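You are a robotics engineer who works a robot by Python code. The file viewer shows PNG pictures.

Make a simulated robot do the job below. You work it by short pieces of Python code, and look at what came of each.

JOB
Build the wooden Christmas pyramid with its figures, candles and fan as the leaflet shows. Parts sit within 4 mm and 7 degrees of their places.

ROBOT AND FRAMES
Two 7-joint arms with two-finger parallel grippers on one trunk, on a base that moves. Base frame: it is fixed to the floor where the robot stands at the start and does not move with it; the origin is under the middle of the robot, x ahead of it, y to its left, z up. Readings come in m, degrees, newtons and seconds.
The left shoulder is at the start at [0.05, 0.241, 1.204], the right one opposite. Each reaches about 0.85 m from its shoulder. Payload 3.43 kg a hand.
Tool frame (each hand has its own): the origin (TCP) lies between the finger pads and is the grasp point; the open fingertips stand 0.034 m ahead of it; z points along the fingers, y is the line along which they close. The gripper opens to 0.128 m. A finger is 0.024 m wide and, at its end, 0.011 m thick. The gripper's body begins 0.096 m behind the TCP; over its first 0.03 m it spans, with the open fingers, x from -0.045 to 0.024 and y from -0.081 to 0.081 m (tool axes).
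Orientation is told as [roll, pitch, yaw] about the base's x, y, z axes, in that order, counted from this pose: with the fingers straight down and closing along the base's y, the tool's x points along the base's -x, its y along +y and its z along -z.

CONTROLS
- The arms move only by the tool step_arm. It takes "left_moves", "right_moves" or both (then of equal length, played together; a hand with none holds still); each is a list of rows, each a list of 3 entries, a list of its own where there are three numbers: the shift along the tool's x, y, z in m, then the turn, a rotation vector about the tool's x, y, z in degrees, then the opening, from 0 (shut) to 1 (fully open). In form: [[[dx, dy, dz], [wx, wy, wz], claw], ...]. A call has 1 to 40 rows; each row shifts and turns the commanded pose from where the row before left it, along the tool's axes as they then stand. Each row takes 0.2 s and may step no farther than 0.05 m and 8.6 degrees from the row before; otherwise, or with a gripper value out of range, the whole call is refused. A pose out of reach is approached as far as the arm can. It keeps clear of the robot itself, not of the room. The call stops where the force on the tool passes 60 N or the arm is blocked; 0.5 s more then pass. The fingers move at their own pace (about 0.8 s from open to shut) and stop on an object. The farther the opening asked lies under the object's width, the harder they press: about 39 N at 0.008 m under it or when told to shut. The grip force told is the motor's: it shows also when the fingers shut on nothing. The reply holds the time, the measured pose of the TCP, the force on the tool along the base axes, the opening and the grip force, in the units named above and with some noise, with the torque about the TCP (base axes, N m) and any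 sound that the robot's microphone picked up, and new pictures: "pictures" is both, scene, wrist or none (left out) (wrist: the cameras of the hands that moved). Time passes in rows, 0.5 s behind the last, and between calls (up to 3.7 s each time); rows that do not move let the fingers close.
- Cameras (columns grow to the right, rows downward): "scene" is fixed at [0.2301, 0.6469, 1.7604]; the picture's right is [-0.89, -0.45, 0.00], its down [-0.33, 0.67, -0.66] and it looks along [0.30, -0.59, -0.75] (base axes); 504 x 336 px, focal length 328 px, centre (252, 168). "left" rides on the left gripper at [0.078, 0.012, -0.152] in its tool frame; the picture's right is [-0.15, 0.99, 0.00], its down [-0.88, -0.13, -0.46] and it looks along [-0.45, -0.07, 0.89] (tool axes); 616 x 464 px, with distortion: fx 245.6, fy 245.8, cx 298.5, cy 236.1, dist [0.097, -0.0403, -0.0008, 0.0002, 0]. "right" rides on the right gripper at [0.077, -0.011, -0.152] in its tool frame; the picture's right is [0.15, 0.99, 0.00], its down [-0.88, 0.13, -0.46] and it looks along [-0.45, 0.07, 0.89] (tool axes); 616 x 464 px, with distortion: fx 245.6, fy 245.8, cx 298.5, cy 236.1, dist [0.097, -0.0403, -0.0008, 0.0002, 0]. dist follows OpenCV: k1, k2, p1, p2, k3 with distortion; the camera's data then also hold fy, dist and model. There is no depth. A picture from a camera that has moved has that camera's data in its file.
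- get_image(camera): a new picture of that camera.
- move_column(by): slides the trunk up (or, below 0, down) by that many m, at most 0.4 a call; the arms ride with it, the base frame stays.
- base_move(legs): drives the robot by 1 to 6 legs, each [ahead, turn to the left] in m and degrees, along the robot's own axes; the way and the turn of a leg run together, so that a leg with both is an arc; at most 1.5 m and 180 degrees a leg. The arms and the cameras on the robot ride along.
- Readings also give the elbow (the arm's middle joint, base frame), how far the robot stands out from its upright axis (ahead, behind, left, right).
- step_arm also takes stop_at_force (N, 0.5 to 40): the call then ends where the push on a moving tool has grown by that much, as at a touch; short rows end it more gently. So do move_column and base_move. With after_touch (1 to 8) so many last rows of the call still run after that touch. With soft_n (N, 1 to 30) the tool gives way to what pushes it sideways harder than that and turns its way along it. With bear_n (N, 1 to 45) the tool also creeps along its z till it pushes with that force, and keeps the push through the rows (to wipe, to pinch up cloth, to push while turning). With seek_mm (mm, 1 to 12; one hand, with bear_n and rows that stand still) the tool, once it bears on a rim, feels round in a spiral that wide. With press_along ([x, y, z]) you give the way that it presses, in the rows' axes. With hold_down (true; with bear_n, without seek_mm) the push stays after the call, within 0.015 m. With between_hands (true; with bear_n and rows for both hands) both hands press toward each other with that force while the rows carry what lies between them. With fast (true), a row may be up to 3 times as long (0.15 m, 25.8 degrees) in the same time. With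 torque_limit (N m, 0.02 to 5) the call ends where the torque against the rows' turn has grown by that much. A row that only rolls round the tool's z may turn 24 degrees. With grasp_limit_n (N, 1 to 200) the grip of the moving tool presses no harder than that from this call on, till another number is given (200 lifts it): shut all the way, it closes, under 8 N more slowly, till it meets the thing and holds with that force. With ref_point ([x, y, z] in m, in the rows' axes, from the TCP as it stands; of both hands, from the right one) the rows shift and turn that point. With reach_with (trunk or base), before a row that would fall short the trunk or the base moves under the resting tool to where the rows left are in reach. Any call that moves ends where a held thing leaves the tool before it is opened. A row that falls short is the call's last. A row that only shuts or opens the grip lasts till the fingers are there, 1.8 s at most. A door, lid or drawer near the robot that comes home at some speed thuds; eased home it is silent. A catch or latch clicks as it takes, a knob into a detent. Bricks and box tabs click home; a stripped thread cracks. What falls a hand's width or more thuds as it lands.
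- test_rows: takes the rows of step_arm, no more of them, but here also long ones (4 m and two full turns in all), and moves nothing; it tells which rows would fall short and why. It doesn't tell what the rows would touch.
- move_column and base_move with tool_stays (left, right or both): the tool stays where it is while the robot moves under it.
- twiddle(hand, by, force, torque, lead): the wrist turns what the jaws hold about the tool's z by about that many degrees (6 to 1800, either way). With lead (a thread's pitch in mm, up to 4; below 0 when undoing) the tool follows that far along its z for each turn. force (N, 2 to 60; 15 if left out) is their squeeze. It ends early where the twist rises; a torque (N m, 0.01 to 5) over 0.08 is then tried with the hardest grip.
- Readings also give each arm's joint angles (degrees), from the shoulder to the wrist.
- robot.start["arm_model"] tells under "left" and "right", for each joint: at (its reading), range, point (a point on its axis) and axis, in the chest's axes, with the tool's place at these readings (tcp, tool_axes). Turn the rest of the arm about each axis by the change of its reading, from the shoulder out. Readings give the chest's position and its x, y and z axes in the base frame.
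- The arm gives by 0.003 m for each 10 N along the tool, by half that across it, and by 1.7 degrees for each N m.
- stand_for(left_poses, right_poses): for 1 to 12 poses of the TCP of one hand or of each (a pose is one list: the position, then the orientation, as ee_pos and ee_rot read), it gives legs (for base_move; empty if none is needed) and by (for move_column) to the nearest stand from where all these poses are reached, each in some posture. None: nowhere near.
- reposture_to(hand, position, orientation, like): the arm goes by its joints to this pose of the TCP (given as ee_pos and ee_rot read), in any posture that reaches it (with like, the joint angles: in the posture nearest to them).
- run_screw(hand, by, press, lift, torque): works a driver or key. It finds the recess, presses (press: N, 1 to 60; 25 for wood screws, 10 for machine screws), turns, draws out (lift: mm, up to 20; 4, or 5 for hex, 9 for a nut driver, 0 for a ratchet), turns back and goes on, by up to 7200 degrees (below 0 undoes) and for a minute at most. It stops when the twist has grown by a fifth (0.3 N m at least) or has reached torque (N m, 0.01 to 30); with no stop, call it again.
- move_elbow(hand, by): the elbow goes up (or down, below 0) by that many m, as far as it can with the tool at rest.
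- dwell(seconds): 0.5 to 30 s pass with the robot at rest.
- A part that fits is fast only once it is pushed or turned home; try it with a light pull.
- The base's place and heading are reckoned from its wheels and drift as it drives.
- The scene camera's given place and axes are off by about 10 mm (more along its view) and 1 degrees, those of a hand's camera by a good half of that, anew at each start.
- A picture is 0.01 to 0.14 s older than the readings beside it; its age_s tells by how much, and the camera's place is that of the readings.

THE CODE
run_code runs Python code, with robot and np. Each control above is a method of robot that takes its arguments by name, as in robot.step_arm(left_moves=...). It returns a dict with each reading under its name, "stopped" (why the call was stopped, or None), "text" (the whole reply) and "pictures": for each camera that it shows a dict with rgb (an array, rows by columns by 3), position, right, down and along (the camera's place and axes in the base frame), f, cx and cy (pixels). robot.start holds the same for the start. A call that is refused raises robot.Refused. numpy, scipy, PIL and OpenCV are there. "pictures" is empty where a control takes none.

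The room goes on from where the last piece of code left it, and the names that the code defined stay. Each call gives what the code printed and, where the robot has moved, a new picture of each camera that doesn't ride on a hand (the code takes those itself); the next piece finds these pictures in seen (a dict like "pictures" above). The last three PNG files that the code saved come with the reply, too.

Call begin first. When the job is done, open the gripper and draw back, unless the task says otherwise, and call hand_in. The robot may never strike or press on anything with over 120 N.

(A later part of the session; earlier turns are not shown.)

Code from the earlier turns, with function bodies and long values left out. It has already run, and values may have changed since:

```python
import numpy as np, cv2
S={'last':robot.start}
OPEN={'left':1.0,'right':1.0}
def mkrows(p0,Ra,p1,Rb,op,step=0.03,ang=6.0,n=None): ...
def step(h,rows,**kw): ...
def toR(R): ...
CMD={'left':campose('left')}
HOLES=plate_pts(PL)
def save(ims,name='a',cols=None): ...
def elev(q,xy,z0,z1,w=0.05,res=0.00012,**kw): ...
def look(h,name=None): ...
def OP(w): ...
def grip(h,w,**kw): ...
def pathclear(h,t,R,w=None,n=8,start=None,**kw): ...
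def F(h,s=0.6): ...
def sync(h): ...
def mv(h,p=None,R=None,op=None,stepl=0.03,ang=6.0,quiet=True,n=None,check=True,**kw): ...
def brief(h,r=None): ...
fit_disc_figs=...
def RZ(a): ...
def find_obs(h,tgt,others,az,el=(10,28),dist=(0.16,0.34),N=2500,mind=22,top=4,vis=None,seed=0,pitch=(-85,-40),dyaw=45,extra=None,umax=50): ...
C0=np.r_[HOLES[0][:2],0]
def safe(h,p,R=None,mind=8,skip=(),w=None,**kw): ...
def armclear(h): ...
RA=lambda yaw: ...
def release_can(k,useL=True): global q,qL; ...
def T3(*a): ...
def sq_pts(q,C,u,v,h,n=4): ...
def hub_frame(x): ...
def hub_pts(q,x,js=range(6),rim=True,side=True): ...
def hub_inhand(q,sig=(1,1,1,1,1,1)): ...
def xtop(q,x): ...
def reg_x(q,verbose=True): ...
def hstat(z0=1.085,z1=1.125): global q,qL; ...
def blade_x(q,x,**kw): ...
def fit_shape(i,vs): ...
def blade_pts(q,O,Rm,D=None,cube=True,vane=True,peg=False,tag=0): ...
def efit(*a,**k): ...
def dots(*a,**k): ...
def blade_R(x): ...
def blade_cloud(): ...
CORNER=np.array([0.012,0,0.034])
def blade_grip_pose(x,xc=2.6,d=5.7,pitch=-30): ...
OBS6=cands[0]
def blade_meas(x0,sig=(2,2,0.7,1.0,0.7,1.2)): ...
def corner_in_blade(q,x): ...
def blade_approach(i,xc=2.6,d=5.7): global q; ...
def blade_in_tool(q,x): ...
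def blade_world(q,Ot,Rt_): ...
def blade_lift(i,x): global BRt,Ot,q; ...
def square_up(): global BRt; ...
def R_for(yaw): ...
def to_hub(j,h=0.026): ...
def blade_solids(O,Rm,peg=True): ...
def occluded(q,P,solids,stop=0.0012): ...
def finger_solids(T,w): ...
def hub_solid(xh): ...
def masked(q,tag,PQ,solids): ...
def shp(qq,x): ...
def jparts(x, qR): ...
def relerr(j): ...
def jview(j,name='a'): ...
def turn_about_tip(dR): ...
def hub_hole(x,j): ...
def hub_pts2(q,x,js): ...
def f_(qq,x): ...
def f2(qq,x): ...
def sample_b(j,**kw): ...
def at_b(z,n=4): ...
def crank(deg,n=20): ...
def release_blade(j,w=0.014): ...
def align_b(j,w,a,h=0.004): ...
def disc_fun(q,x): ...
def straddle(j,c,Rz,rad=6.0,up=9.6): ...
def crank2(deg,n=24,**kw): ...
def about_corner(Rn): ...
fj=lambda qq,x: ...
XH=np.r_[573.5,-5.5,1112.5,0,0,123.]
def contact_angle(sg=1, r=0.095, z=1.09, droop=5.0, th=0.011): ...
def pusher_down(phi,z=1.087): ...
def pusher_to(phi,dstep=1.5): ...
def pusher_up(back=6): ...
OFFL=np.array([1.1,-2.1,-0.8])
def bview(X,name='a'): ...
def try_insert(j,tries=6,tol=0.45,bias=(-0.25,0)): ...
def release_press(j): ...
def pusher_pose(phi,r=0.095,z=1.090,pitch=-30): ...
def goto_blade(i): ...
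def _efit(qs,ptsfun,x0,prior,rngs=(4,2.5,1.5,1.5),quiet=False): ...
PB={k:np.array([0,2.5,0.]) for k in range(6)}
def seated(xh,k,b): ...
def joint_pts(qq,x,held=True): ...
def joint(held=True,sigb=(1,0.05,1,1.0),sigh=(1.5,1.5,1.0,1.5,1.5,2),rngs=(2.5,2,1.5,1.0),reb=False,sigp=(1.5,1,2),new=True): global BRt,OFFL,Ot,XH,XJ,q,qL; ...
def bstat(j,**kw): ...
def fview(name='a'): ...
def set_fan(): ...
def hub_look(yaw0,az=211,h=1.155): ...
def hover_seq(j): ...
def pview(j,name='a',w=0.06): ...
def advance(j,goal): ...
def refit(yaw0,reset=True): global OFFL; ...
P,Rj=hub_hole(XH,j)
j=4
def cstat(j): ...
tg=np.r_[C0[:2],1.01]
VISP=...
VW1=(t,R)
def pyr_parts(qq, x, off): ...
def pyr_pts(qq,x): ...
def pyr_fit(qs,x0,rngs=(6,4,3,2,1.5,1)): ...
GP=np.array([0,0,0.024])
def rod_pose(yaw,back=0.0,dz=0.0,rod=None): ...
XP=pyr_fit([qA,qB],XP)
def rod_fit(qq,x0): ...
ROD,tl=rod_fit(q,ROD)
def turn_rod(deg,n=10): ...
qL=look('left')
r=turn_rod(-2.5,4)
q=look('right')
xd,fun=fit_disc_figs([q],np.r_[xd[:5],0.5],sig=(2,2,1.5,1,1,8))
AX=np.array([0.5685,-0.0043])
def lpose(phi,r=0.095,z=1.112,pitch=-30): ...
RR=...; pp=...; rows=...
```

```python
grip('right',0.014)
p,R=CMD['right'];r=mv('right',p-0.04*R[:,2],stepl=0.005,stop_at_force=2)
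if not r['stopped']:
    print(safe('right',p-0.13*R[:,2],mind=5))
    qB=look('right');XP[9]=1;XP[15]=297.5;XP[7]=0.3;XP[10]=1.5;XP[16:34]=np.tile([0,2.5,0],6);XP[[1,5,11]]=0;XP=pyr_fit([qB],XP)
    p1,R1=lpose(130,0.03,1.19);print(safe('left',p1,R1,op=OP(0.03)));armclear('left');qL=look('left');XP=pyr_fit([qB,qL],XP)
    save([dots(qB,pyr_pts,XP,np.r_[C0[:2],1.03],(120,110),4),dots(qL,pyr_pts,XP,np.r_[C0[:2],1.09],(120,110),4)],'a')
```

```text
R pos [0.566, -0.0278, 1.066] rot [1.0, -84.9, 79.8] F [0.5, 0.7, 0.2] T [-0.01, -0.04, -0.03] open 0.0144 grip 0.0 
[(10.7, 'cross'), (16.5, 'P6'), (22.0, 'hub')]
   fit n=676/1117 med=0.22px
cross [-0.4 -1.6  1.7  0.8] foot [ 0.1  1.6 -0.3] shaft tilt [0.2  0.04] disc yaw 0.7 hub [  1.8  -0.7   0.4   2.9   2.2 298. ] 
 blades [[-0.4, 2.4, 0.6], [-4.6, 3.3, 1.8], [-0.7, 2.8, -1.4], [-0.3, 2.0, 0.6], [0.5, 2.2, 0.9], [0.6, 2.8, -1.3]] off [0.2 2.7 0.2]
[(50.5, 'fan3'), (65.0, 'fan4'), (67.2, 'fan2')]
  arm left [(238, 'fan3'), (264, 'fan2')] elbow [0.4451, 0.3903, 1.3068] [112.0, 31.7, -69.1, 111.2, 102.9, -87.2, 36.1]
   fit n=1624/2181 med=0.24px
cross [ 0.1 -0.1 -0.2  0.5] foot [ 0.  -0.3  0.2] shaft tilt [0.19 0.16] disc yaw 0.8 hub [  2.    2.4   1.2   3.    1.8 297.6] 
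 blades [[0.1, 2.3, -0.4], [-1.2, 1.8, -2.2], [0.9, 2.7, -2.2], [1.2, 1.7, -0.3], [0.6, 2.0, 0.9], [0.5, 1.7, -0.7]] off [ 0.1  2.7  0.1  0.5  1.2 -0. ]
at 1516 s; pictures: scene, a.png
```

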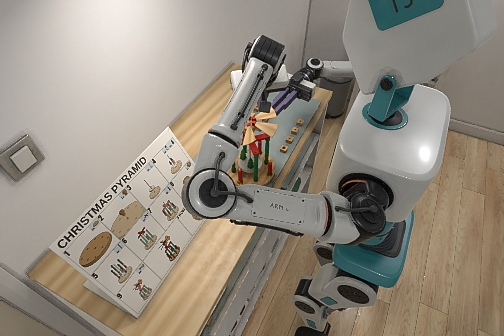

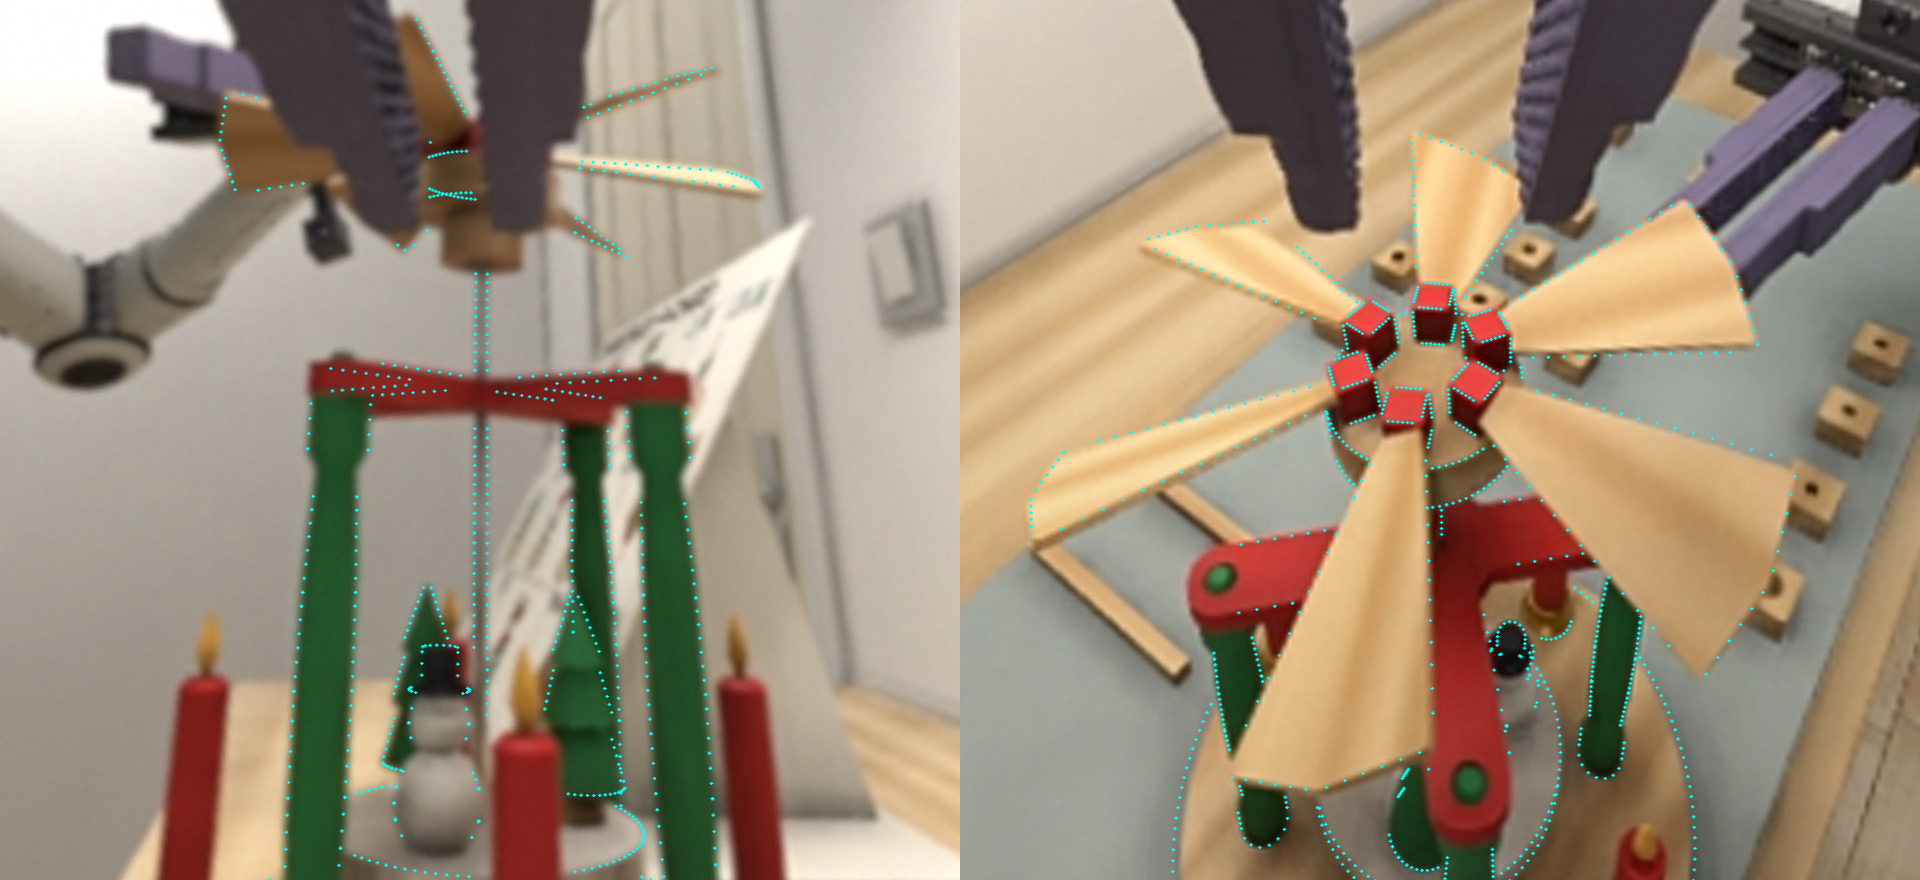

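```python
def fan_from(XP):
    XH[:]=np.r_[HOLES[0]*1000+[XP[10],XP[11],204.5+XP[12]],XP[13:16]]
    for k in range(6): PB[k]=XP[16+3*k:19+3*k].copy()
    set_fan()
fan_from(XP);AX=np.array([0.5695,-0.002]);LP={}
def lsweep(phi,z=1.106,dstep=1.2):
    n=int(min(40,max(3,np.ceil(abs(phi-LP['phi'])/dstep))));rows=[];pp,RR=CMD['left']
    for s in np.arange(1,n+1)/n:
        s=np.sin(s*np.pi/2)*0.7+0.3*s
        p1,R1=lpose(LP['phi']+s*(phi-LP['phi']),z=z);rows+=mkrows(pp,RR,p1,R1,0.0,n=1);pp,RR=p1,R1
    t=robot.test_rows(left_moves=rows)['text']
    if 'every row is in reach' not in t: raise RuntimeError(t)
    r=step('left',rows,stop_at_force=2.5);brief('left');CMD['left']=(pp,RR);LP['phi']=phi
    if r['stopped']: sync('left');raise RuntimeError('force in push')
p1,R1=lpose(146,z=1.17);print(safe('left',p1,R1,op=0.0))
p1,R1=lpose(146,z=1.106);print(safe('left',p1,R1,mind=6,stepl=0.005,stop_at_force=2));LP['phi']=146
lsweep(90.5+21.3-1.0);XH[5]-=27;set_fan()
qB=look('right');lsweep(LP['phi']+6);p1,R1=lpose(LP['phi'],z=1.18);mv('left',p1,R1,stepl=0.008,stop_at_force=2)
p1,R1=lpose(120,0.03,1.19);print(safe('left',p1,R1,op=OP(0.03)));qL=look('left');qB=look('right')
XP[15]=271;XP[16:34]=np.tile([0,2.5,0],6);XP=pyr_fit([qB,qL],XP)
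save([dots(qB,pyr_pts,XP,np.r_[C0[:2],1.03],(120,110),4),dots(qL,pyr_pts,XP,np.r_[C0[:2],1.09],(120,110),4)],'a')
```

```text
[(39.3, 'fan3'), (54.3, 'fan4'), (67.9, 'fan2')]
[(11.0, 'fan3'), (14.4, 'fan4'), (52.7, 'hub')]
L pos [0.534, 0.0944, 1.1399] rot [-0.1, -30.3, -68.9] F [0.5, 0.0, 0.1] T [0.01, 0.01, -0.03] open 0.0001 grip 29.8 
L pos [0.5248, 0.0901, 1.1409] rot [-0.1, -30.3, -62.9] F [0.3, -0.3, 0.4] T [0.0, 0.03, -0.04] open 0.0001 grip 29.5 
[(52.1, 'fan3'), (59.3, 'fan4'), (67.6, 'fan5')]
   fit n=1595/2180 med=0.22px
cross [-0.2  0.7 -0.7  0.7] foot [-0.2 -0.7  0.1] shaft tilt [0.51 0.34] disc yaw -0.2 hub [  2.9   2.    1.6   2.9   1.6 275.8] 
 blades [[-0.6, 2.3, -0.5], [-0.5, 1.8, -1.4], [0.7, 2.6, -1.8], [0.6, 1.4, -1.1], [0.7, 3.2, 0.8], [-0.3, 1.5, -0.7]] off [ 0.4  1.8  0.5  1.4  2.9 -0.2]
at 1534 s; pictures: scene, a.png
```

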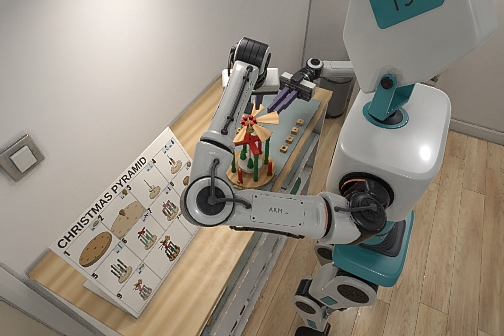

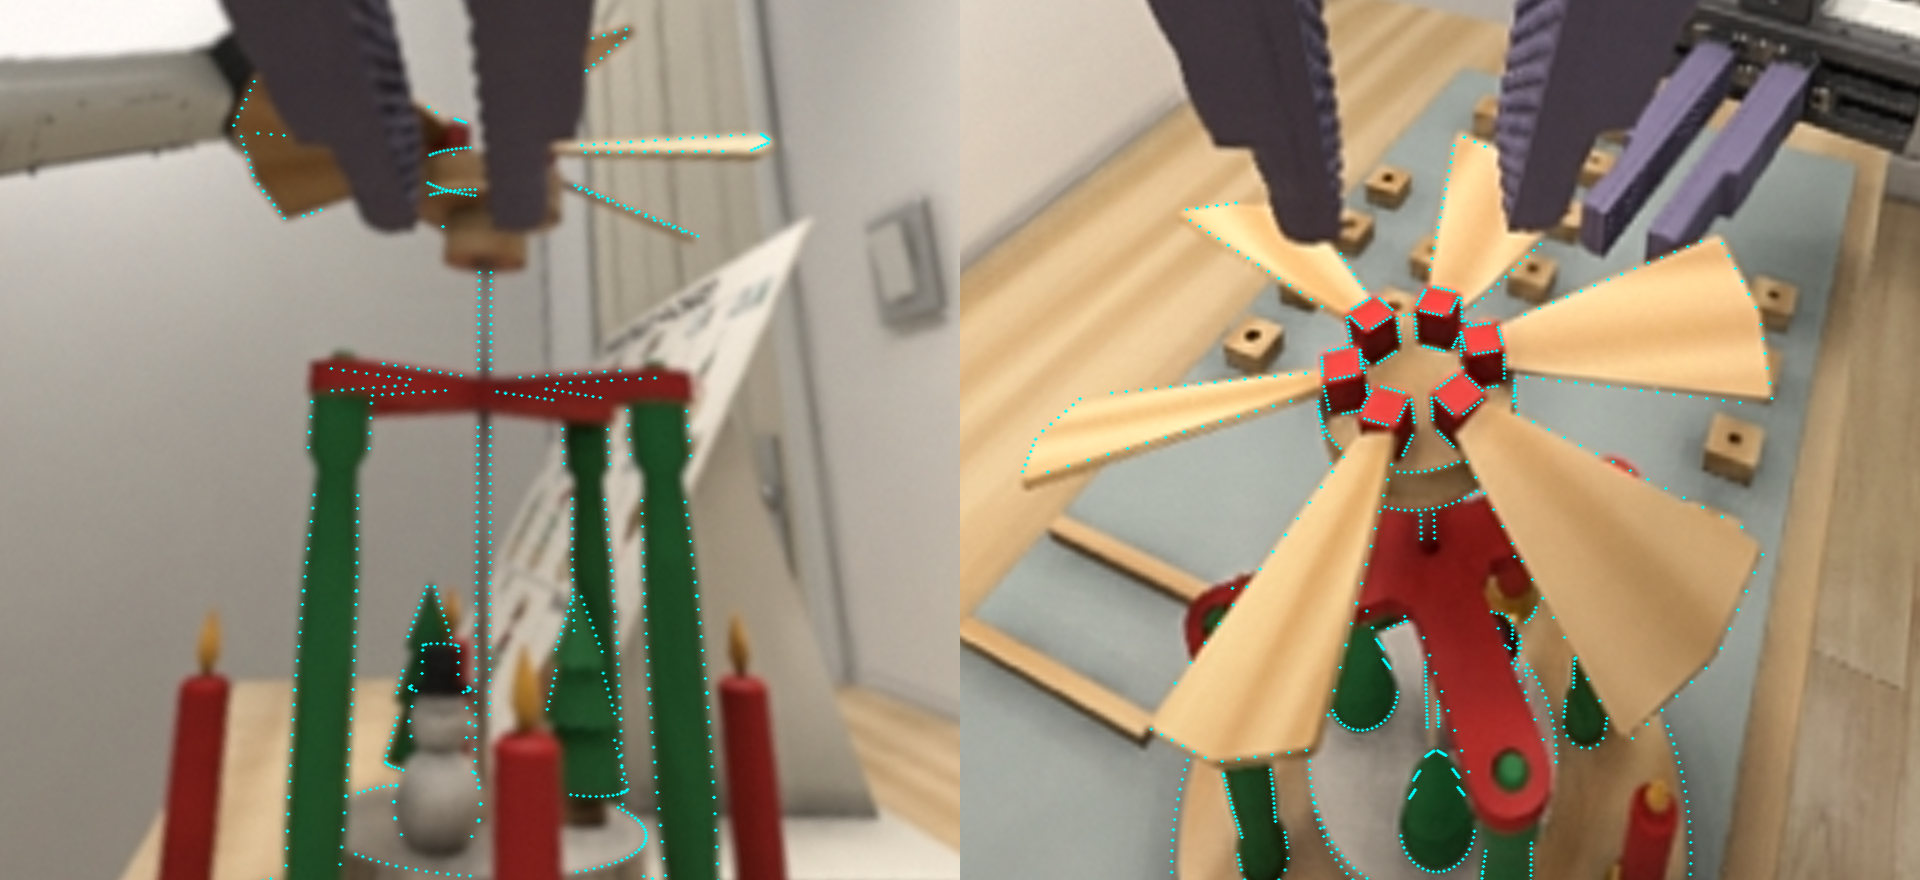

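```python
fan_from(XP)
p1,R1=lpose(124,z=1.17);print(safe('left',p1,R1,op=0.0))
p1,R1=lpose(124,z=1.106);print(safe('left',p1,R1,mind=5,stepl=0.005,stop_at_force=2));LP['phi']=124
lsweep(110.8-5.6,dstep=0.9);XH[5]-=5.3;set_fan()
lsweep(LP['phi']+7,dstep=0.9);p1,R1=lpose(LP['phi'],z=1.18);mv('left',p1,R1,stepl=0.008,stop_at_force=2)
p1,R1=lpose(120,0.03,1.19);print(safe('left',p1,R1,op=OP(0.03)));qL=look('left');qB=look('right')
XP[15]=271;XP[16:34]=np.tile([0,2.5,0],6);XP=pyr_fit([qB,qL],XP)
save([dots(qB,pyr_pts,XP,np.r_[C0[:2],1.03],(120,110),4),dots(qL,pyr_pts,XP,np.r_[C0[:2],1.09],(120,110),4)],'a')
```

```text
[(40.8, 'fan3'), (55.7, 'fan4'), (69.4, 'fan2')]
[(12.2, 'fan3'), (15.1, 'fan4'), (52.1, 'hub')]
L pos [0.5411, 0.0998, 1.1391] rot [-0.3, -30.4, -74.3] F [0.5, -1.0, -0.5] T [-0.01, 0.0, -0.03] open 0.0001 grip 30.4 
L pos [0.5314, 0.0951, 1.1394] rot [0.1, -30.3, -67.9] F [-0.2, -0.5, 0.4] T [-0.01, -0.03, 0.01] open 0.0001 grip 30.7 
[(51.4, 'fan3'), (60.4, 'fan4'), (67.6, 'fan5')]
   fit n=1599/2181 med=0.22px
cross [-0.   0.3 -0.6  0.5] foot [-0.  -0.7  0.1] shaft tilt [0.52 0.33] disc yaw -0.4 hub [  2.9   1.8   1.3   2.6   2.2 270. ] 
 blades [[0.2, 1.6, 0.9], [0.2, 1.5, -0.8], [0.0, 2.7, -2.9], [1.5, 1.7, -1.8], [0.3, 2.9, -0.3], [0.3, 2.1, -0.8]] off [0.6 2.1 0.3 1.6 0.9 0.4]
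at 1550 s; pictures: scene, a.png
```

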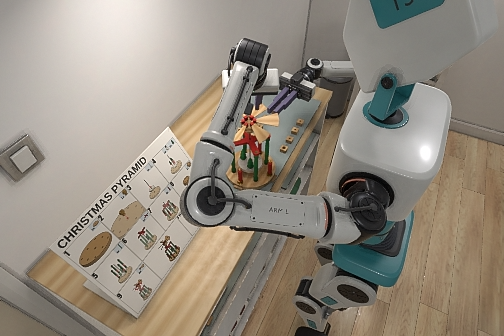

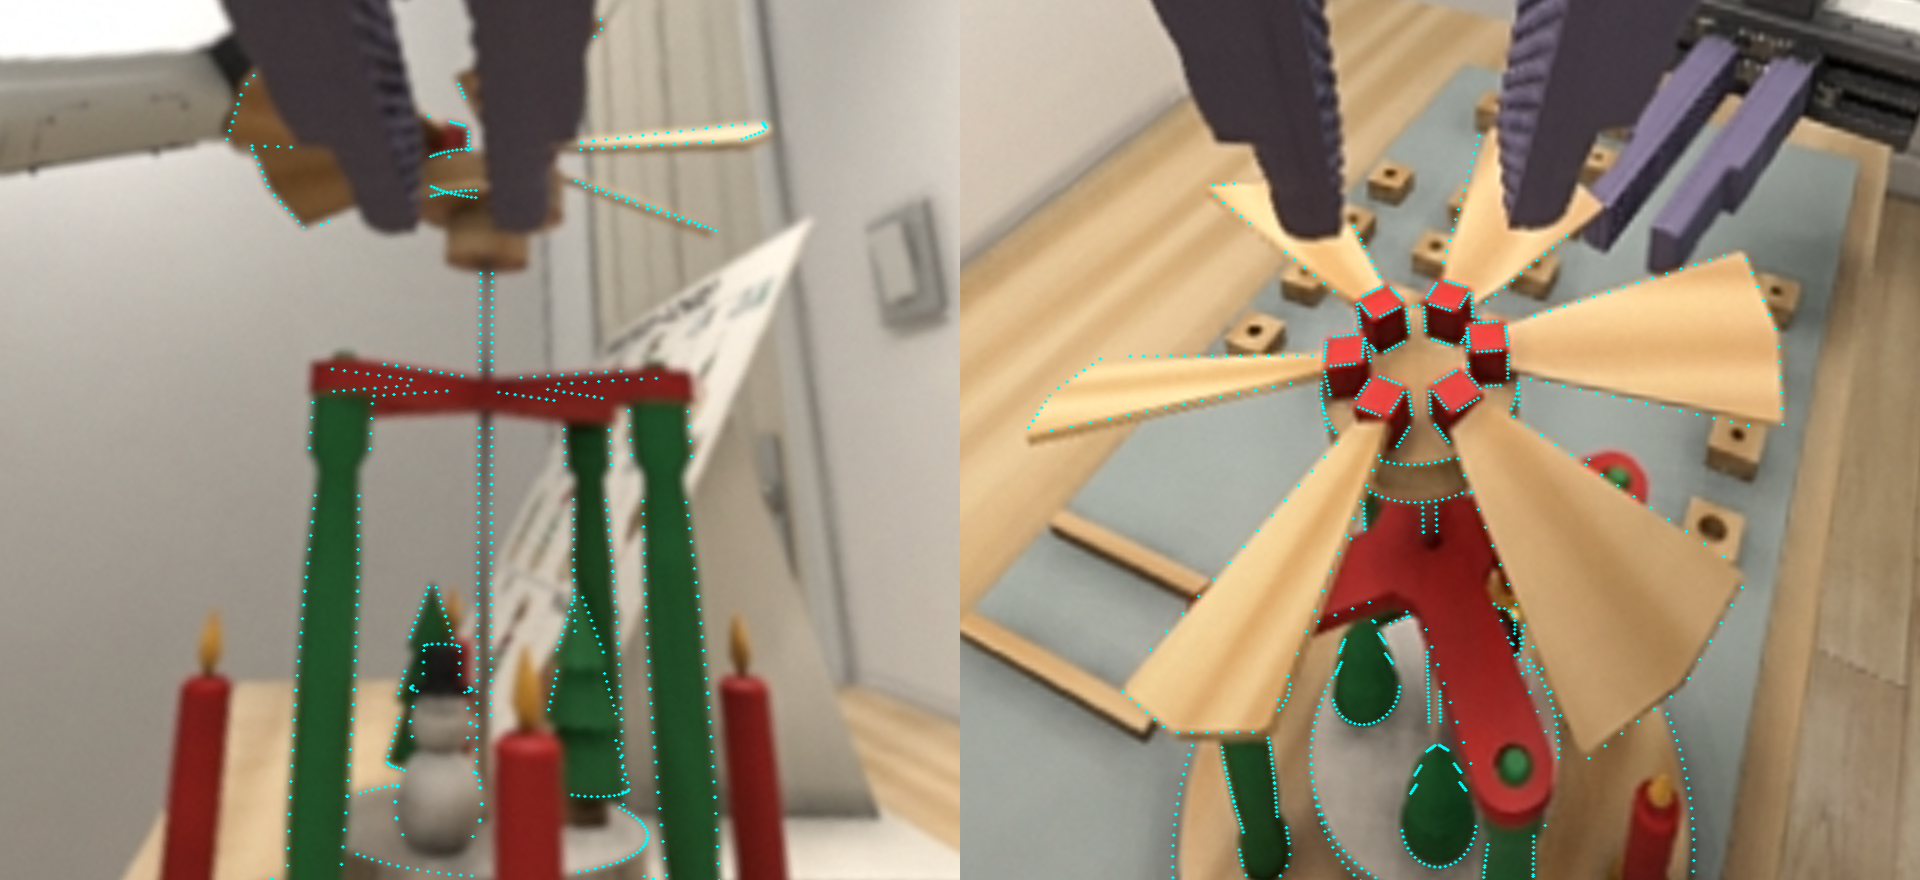

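```python
fan_from(XP);print(OBS6)
t,R=OBS6
print(safe('left',[t[0]+0.02,t[1],1.23],R,op=0.0));print(safe('left',t,R))
p,R=CMD['right'];print(safe('right',p-0.06*R[:,2],mind=6))
print(safe('right',[0.55,-0.24,1.2],[0,-55,60]))
print(safe('right',[0.545,-0.08,1.21],[0,-28,30]))
j=5;P,Rj=hub_hole(XH,j);R=toR([0,-28,30]);print(safe('right',P+[0,0,0.035]-R@CORNER,R,op=0.0))
OFFL=np.array([0,0,0.]);joint(held=False,rngs=(5,3.5,2.5,1.5,1),sigp=(0.7,0.7,1));c,Rz=cstat(j);fview()
```

```text
(array([0.4366, 0.1054, 1.1957]), array([[ 0.0806,  0.9473, -0.31  ],
       [ 0.2385, -0.3203, -0.9168],
       [-0.9678,  0.    , -0.2517]]))
[(63.4, 'fan4'), (65.2, 'fan3'), (72.5, 'fan2')]
[(78.3, 'fan4'), (109.4, 'fan3'), (128.0, 'fan5')]
[(41.3, 'fan0'), (68.9, 'cross'), (71.9, 'holders')]
[(89.2, 'fan0'), (101.9, 'holders'), (115.4, 'bench')]
[(48.3, 'fan5'), (51.9, 'fan0'), (73.3, 'fan1')]
Traceback (most recent call last):
  File "code212", line 7, in <module>
    j=5;P,Rj=hub_hole(XH,j);R=toR([0,-28,30]);print(safe('right',P+[0,0,0.035]-R@CORNER,R,op=0.0))
                                                    ~~~~^^^^^^^^^^^^^^^^^^^^^^^^^^^^^^^^^^^^^^^^^
  File "code87", line 8, in safe
    r=mv(h,p,R,**kw)
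  File "code39", line 11, in mv
    if 'every row is in reach' not in t: raise RuntimeError('not moved: '+t)
                                         ^^^^^^^^^^^^^^^^^^^^^^^^^^^^^^^^^^^
RuntimeError: not moved: right hand would fall short: row 3 (row 3: joint 2 at its end (1 is at the shoulder); short by 0.027 m and 1.0 degrees; another posture of the arm reaches the last pose; with reach_with the robot looks for a place from which the rows are in reach)
at 1558 s; pictures: scene
```

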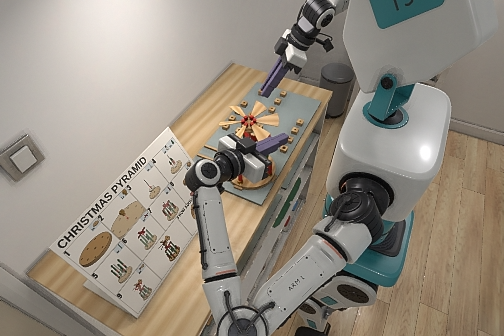

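```python
armclear('right')
print(safe('right',[0.57,-0.22,1.22]));armclear('right')
r=robot.move_elbow(hand='right',by=0.15);S['last']=r;sync('right');brief('right');armclear('right')
print(robot.test_rows(right_moves=mkrows(*CMD['right'],P+[0,0,0.012]-R@CORNER,R,0.0))['text'])
```

```text
arm right [(237, 'fan5'), (261, 'fan0')] elbow [0.2977, -0.3947, 1.4563] [-18.3, 147.0, 53.7, 119.1, 128.6, -56.0, 37.4]
[(53.7, 'fan0'), (55.1, 'fan5'), (81.1, 'fan1')]
  arm right [(300, 'fan5'), (307, 'fan0')] elbow [0.2744, -0.4927, 1.3669] [-20.8, 122.3, 52.8, 116.1, 120.5, -72.6, 20.7]
R pos [0.5696, -0.2211, 1.2173] rot [0.3, -27.8, 30.0] F [-1.0, -0.6, -0.9] T [0.02, 0.02, 0.02] open 0.0002 grip 7.1 
  arm right [(300, 'fan5'), (308, 'fan0')] elbow [0.2071, -0.4081, 1.4655] [2.6, 146.7, 16.1, 116.2, 150.1, -51.1, -3.2]
right hand would fall short: row 8 (row 8: joint 2 at its end (1 is at the shoulder); short by 0.027 m and 0.0 degrees; another posture of the arm reaches the last pose; with reach_with the robot looks for a place from which the rows are in reach)
at 1562 s; pictures: scene
```

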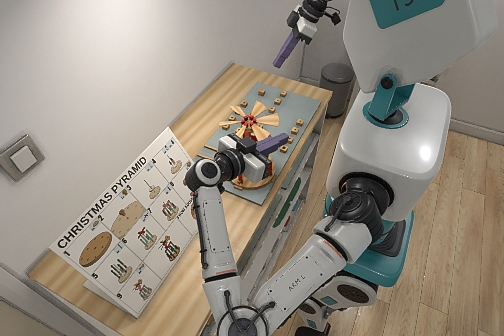

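```python
r=robot.move_elbow(hand='right',by=-0.3);S['last']=r;sync('right');brief('right');armclear('right')
print(robot.test_rows(right_moves=mkrows(*CMD['right'],P+[0,0,0.012]-R@CORNER,R,0.0))['text'])
```

```text
R pos [0.5696, -0.2212, 1.2173] rot [0.3, -27.8, 30.0] F [-0.8, -0.8, -0.4] T [-0.01, -0.02, 0.01] open 0.0002 grip 6.4 
  arm right [(300, 'fan5'), (308, 'fan0')] elbow [0.3448, -0.5047, 1.2785] [-65.0, 118.0, 106.4, 116.1, 105.6, -93.7, 29.7]
right hand would fall short: row 8 (row 8: joint 2 at its end (1 is at the shoulder); short by 0.027 m and 0.0 degrees; another posture of the arm reaches the last pose; with reach_with the robot looks for a place from which the rows are in reach)
at 1565 s; pictures: scene
```

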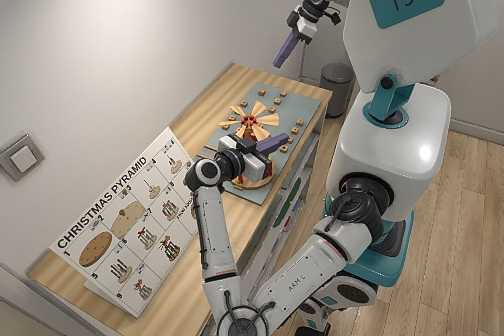

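```python
print(safe('right',[0.55,-0.40,1.25]));armclear('right')
r=robot.reposture_to(hand='right',position=[0.55,-0.40,1.25],orientation=[0,-28,30],like=[110,75,-75,115,105,-85,15]);S['last']=r;sync('right');brief('right');armclear('right');print(r['stopped'])
print(robot.test_rows(right_moves=mkrows(*CMD['right'],P+[0,0,0.012]-R@CORNER,R,0.0))['text'])
```

```text
[(139.4, 'fan0'), (181.7, 'fan5'), (182.0, 'fan1')]
  arm right [(300, 'fan5'), (335, 'fan0')] elbow [0.2488, -0.5432, 1.2567] [-43.1, 99.7, 88.5, 100.3, 110.9, -104.0, -1.7]
R pos [0.5497, -0.4, 1.249] rot [0.4, -28.0, 29.7] F [0.2, -0.9, -0.3] T [0.0, 0.03, 0.04] open 0.0002 grip 7.5 
  arm right [(301, 'fan5'), (334, 'bench')] elbow [0.2614, -0.5408, 1.2399] [112.4, 79.7, -64.3, 100.8, 107.4, -107.5, 0.1]
None
every row is in reach
at 1572 s; pictures: scene
```

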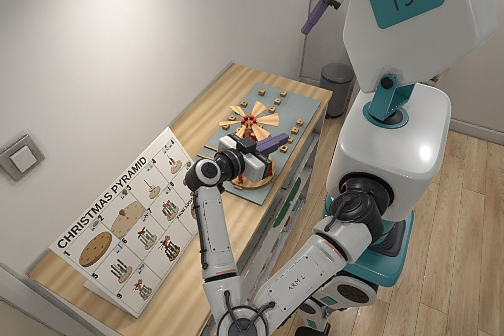

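```python
print(safe('right',[0.545,-0.08,1.22],[0,-28,30]))
print(safe('right',P+[0,0,0.035]-R@CORNER,R,op=0.0));armclear('right')
OFFL=np.array([0,0,0.]);joint(held=False,rngs=(6,4,2.5,1.5,1),sigp=(0.7,0.7,1));c,Rz=cstat(j);fview()
```

```text
[(60.2, 'fan5'), (62.3, 'fan0'), (83.7, 'fan1')]
[(22.7, 'fan5'), (23.3, 'fan0'), (23.6, 'fan4')]
  arm right [(196, 'fan5'), (219, 'fan4')] elbow [0.4582, -0.3582, 1.3231] [114.0, 26.4, -77.2, 114.5, 95.0, -88.5, 61.7]
corner rad/tan/up [ 0.31 -1.06 34.03] hub [   5.1    2.2 1113.     2.7    1.7  269.9] F [-0.1 -0.3 -0.1]
at 1579 s; pictures: scene, a.png
```

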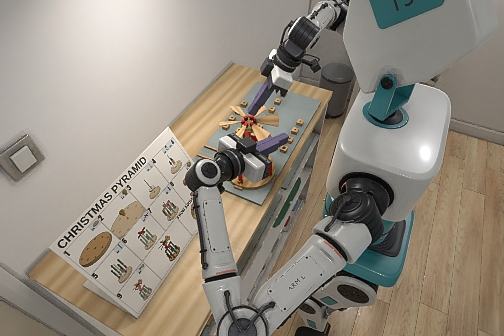

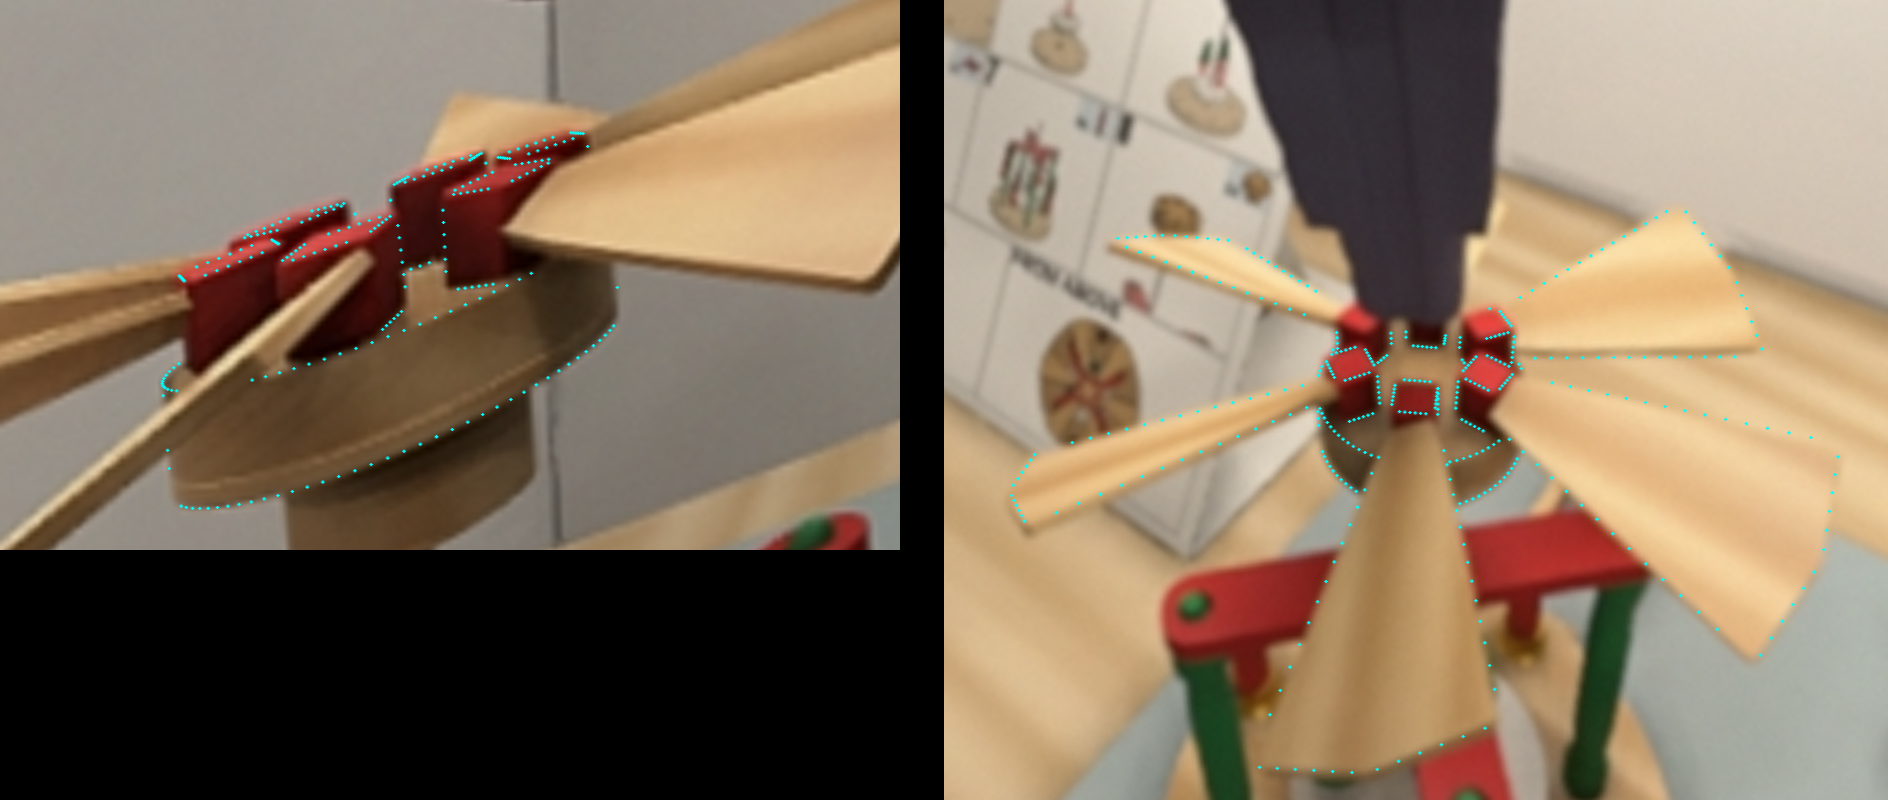

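```python
r=mv('right',CMD['right'][0]+Rz@(np.array([-1.5,0,16.0])-c)/1000,stepl=0.002,stop_at_force=1.5);c,Rz=cstat(j)
r=mv('right',CMD['right'][0]+Rz@(np.array([-1.5,0,13.6])-c)/1000,stepl=0.001,stop_at_force=1.5);c,Rz=cstat(j)
r=mv('right',CMD['right'][0]+Rz@np.array([1.6,0,-2.2])/1000,stepl=0.0005,stop_at_force=1.5);c,Rz=cstat(j);fview()
```

```text
corner rad/tan/up [ 0.78  0.65 16.11] hub [   5.6    2.5 1113.5    2.7    1.7  269.9] F [ 0.5  0.2 -0.5]
corner rad/tan/up [-0.82 -0.06 15.41] hub [   5.2    2.4 1113.4    2.6    1.7  270. ] F [-0.6  0.6 -0.2]
corner rad/tan/up [-0.38 -0.09 12.83] hub [   5.4    1.1 1113.6    0.7    0.5  270. ] F [ 0.7 -0.1  0.3]
at 1589 s; pictures: scene, a.png
```

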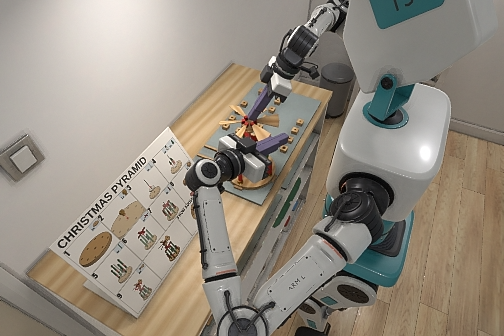

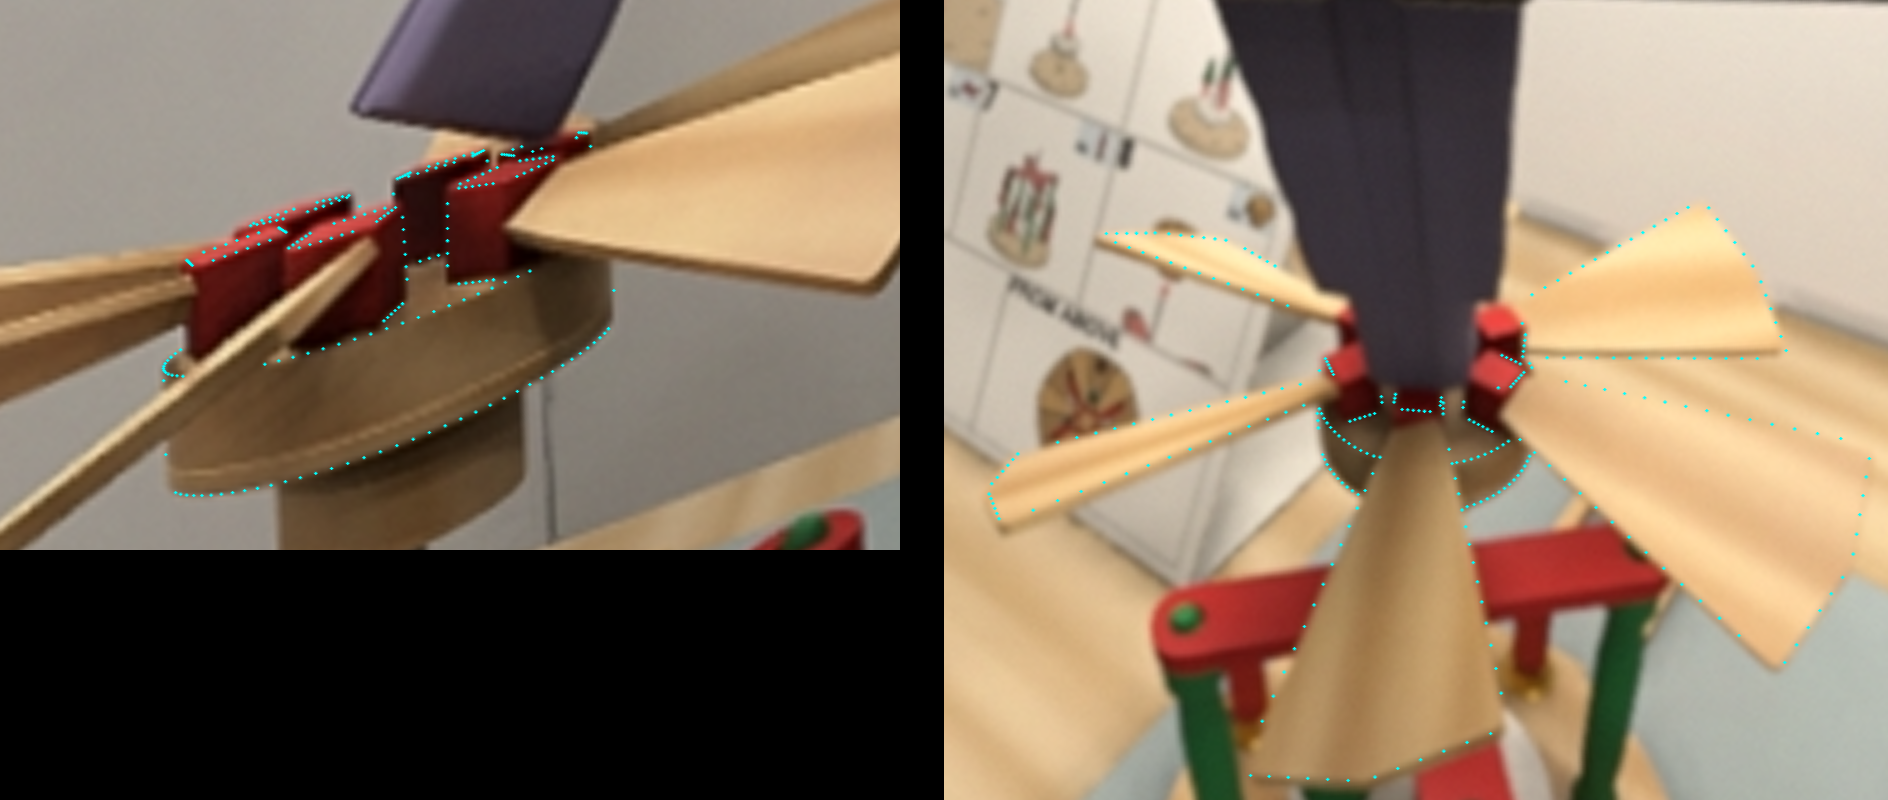

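```python
r=mv('right',CMD['right'][0]+Rz@np.array([2.6,0,-1.0])/1000,stepl=0.0005,stop_at_force=1.5);c,Rz=cstat(j);print(XH[:2]-C0[:2]*1000+OFFL[:2]);fview()
```

```text
corner rad/tan/up [ 0.1  -0.19 12.74] hub [   3.1    1.4 1113.4   -1.6   -1.1  270.1] F [-0.2 -0.4  0.2]
[3.1406 2.1855]
at 1592 s; pictures: scene, a.png
```

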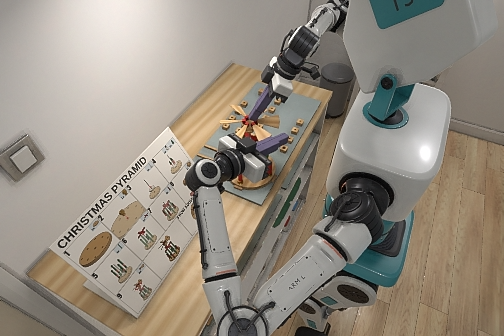

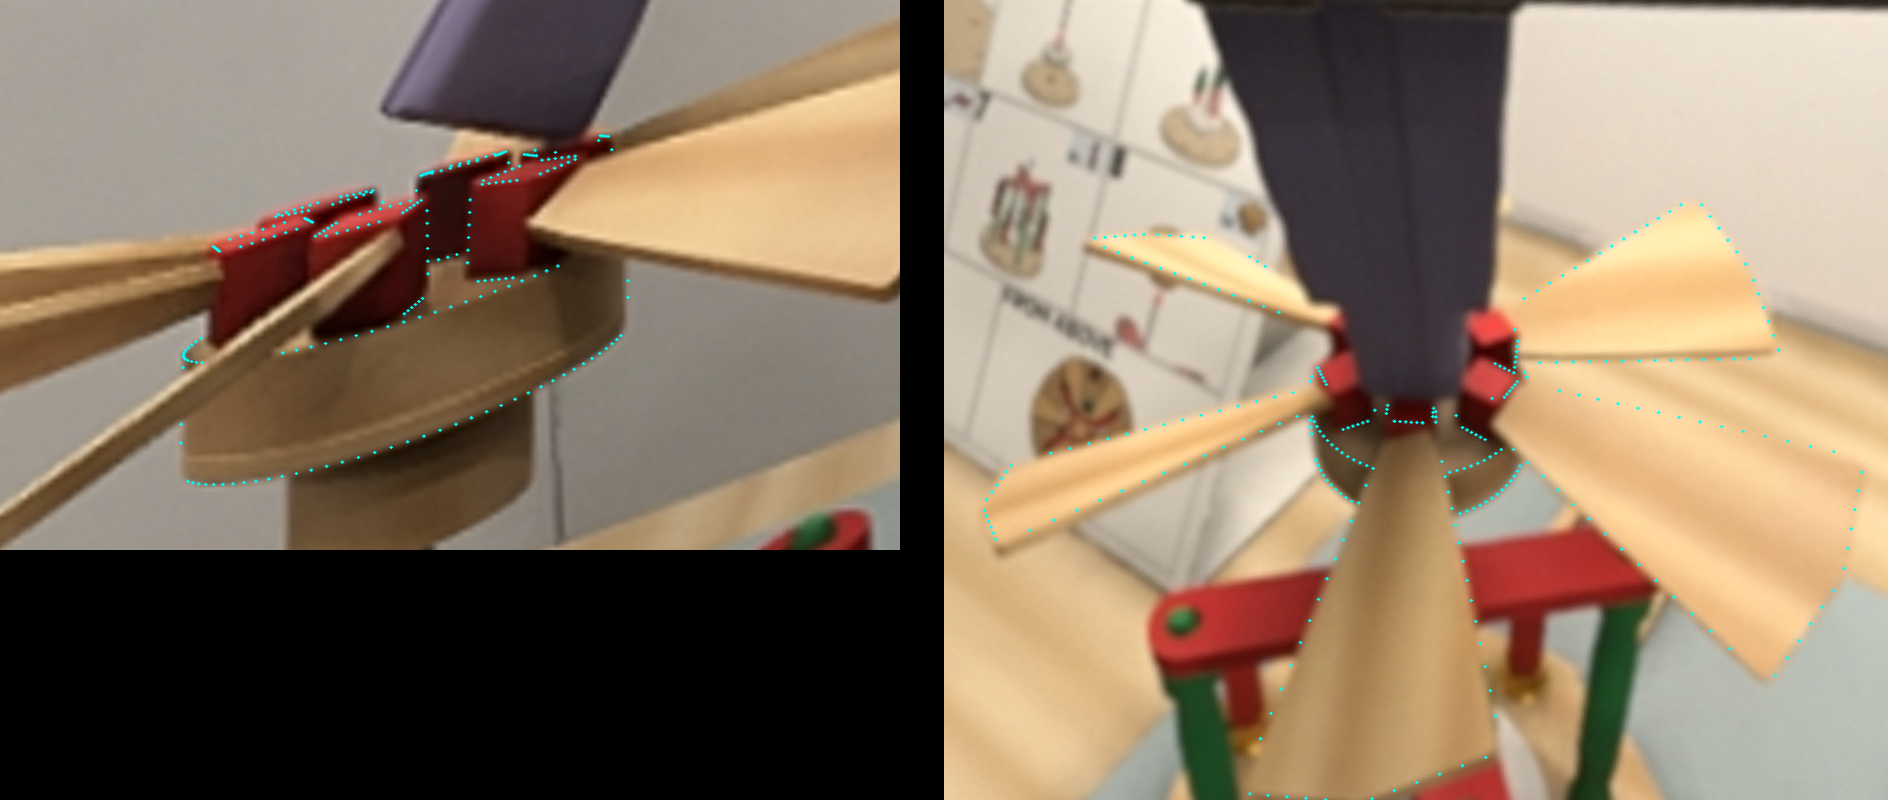

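```python
r=mv('right',CMD['right'][0]+[0,0,0.004],stepl=0.001);r=mv('right',CMD['right'][0]+[0,0,0.03],stepl=0.006)
c,Rz=cstat(j);print(XH[:2]-C0[:2]*1000+OFFL[:2])
S['last']=robot.dwell(seconds=15);c,Rz=cstat(j);print(XH[:2]-C0[:2]*1000+OFFL[:2],{k:np.round(PB[k],1).tolist() for k in range(6)});fview()
```

```text
corner rad/tan/up [-0.32 -0.02 45.94] hub [   3.5    1.7 1113.1   -1.8   -1.2  270.2] F [ 0.  -0.4 -0.2]
[3.2067 2.0613]
corner rad/tan/up [-0.25  0.02 45.87] hub [   3.5    1.7 1113.1   -1.8   -1.2  270.2] F [-0.5  0.1 -0.4]
[3.2651 1.9231] {0: [-1.7, 4.6, 1.5], 1: [1.6, 1.5, -1.1], 2: [-0.8, 2.3, -2.0], 3: [1.2, 2.4, -2.5], 4: [1.5, 2.5, -2.2], 5: [-0.1, 2.0, -0.8]}
at 1613 s; pictures: scene, a.png
```

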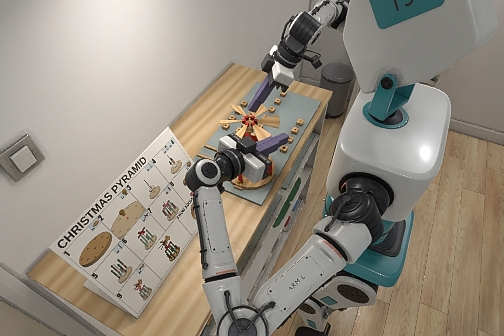

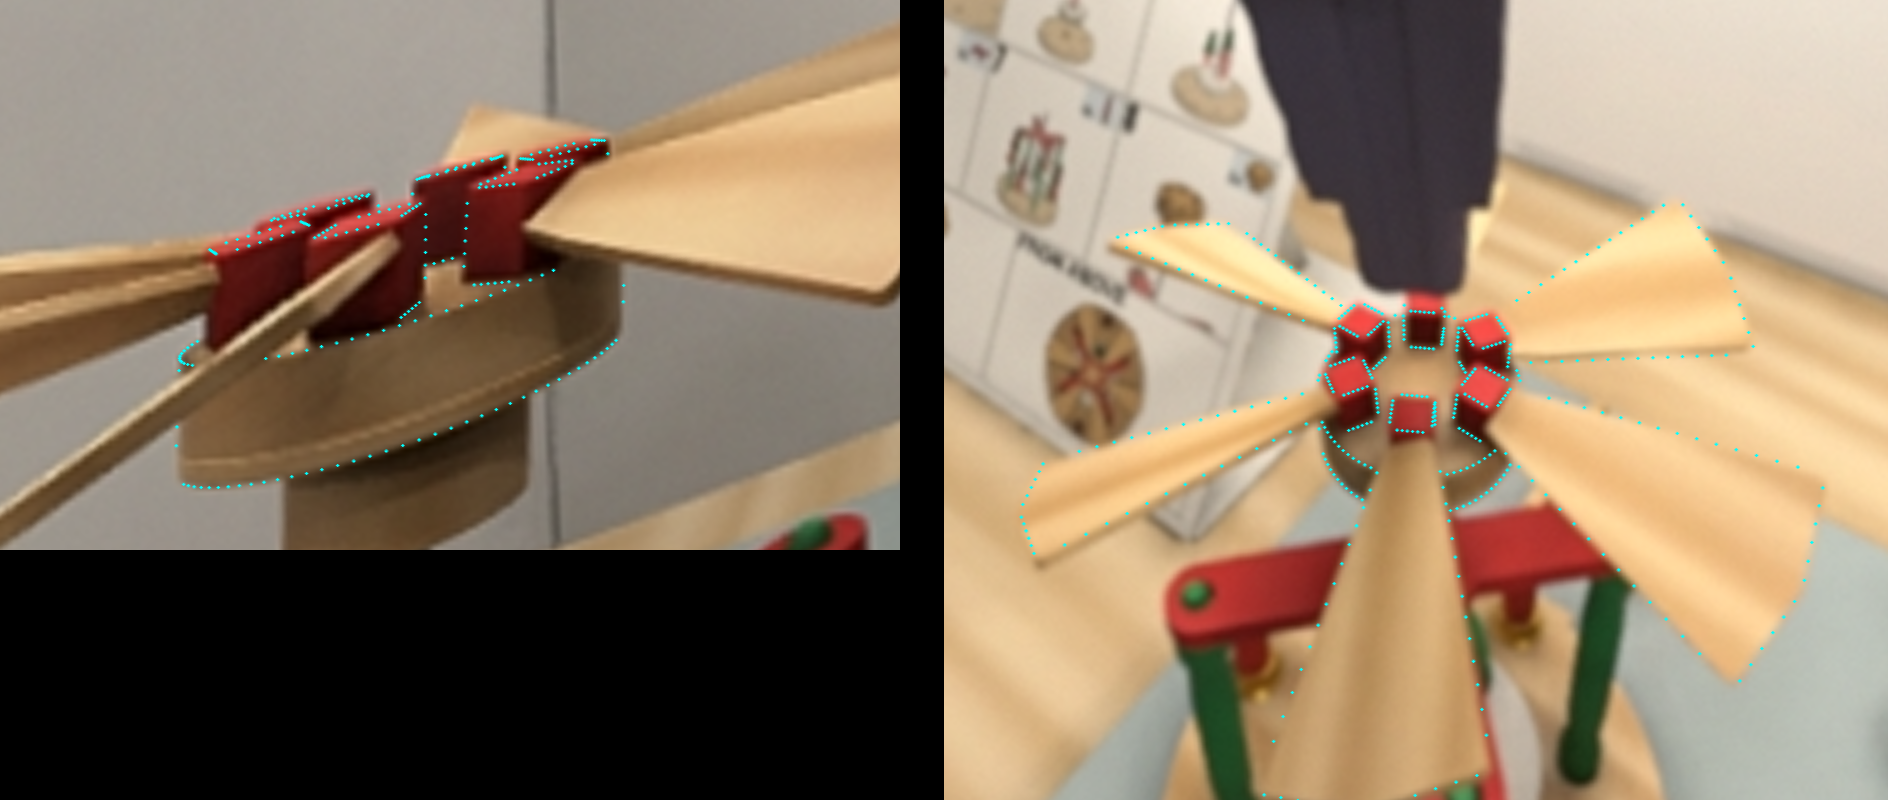

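```python
set_fan();print(safe('right',[0.55,-0.06,1.23]))
t,R=VW1;print(safe('right',[t[0],t[1],1.23],R,op=OP(0.06)));print(safe('right',t+[0,-0.02,0.0],R));armclear('right')
c3=find_obs('left',tg,[(*CMD['right'],0.06)],(125,165),el=(8,32),dist=(0.26,0.40),vis=VISP,mind=40,umax=30,N=6000,top=3,dyaw=55)
```

```text
[(39.1, 'fan5'), (39.3, 'fan0'), (39.5, 'fan4')]
[(71.1, 'fan0'), (71.7, 'fan5'), (78.9, 'fan4')]
[(97.2, 'fan0'), (107.4, 'fan1'), (135.6, 'cross')]
  arm right [(260, 'fan0'), (268, 'bench')] elbow [0.3098, -0.5313, 1.1932] [79.1, 73.2, -67.3, 108.8, 109.0, -53.0, -22.5]
at 1617 s; pictures: scene
```

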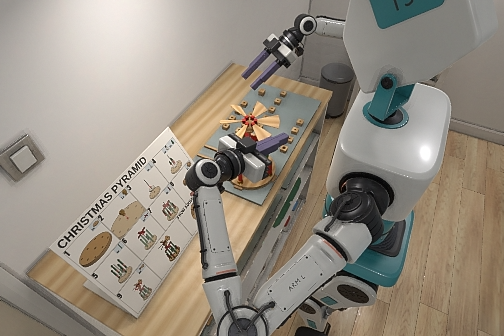

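```python
c3=find_obs('left',tg,[(*CMD['right'],0.06)],(100,160),el=(8,42),dist=(0.26,0.42),vis=VISP[[0,1,2,3,4,5,6,7,8,10,12,14]],mind=35,umax=20,N=8000,top=4,dyaw=55,pitch=(-75,-25))
```

```text
px/mm 1.14 bearing 130 cam [0.3895 0.2072 1.2426] rpy [  0. -32.  -1.] [(69.0, 'fan3'), (76.7, 'fan4')]
px/mm 1.08 bearing 123 cam [0.4271 0.2107 1.2224] rpy [  0. -34. -16.] [(34.1, 'fan3'), (61.9, 'fan4')]
px/mm 1.06 bearing 124 cam [0.4243 0.2118 1.2328] rpy [  0. -33. -16.] [(39.4, 'fan3'), (66.0, 'fan4')]
px/mm 1.03 bearing 117 cam [0.4273 0.2772 1.2387] rpy [   0.  -27. -102.] [(82.8, 'fan4'), (116.2, 'fan3')]
at 1617 s; pictures: scene
```

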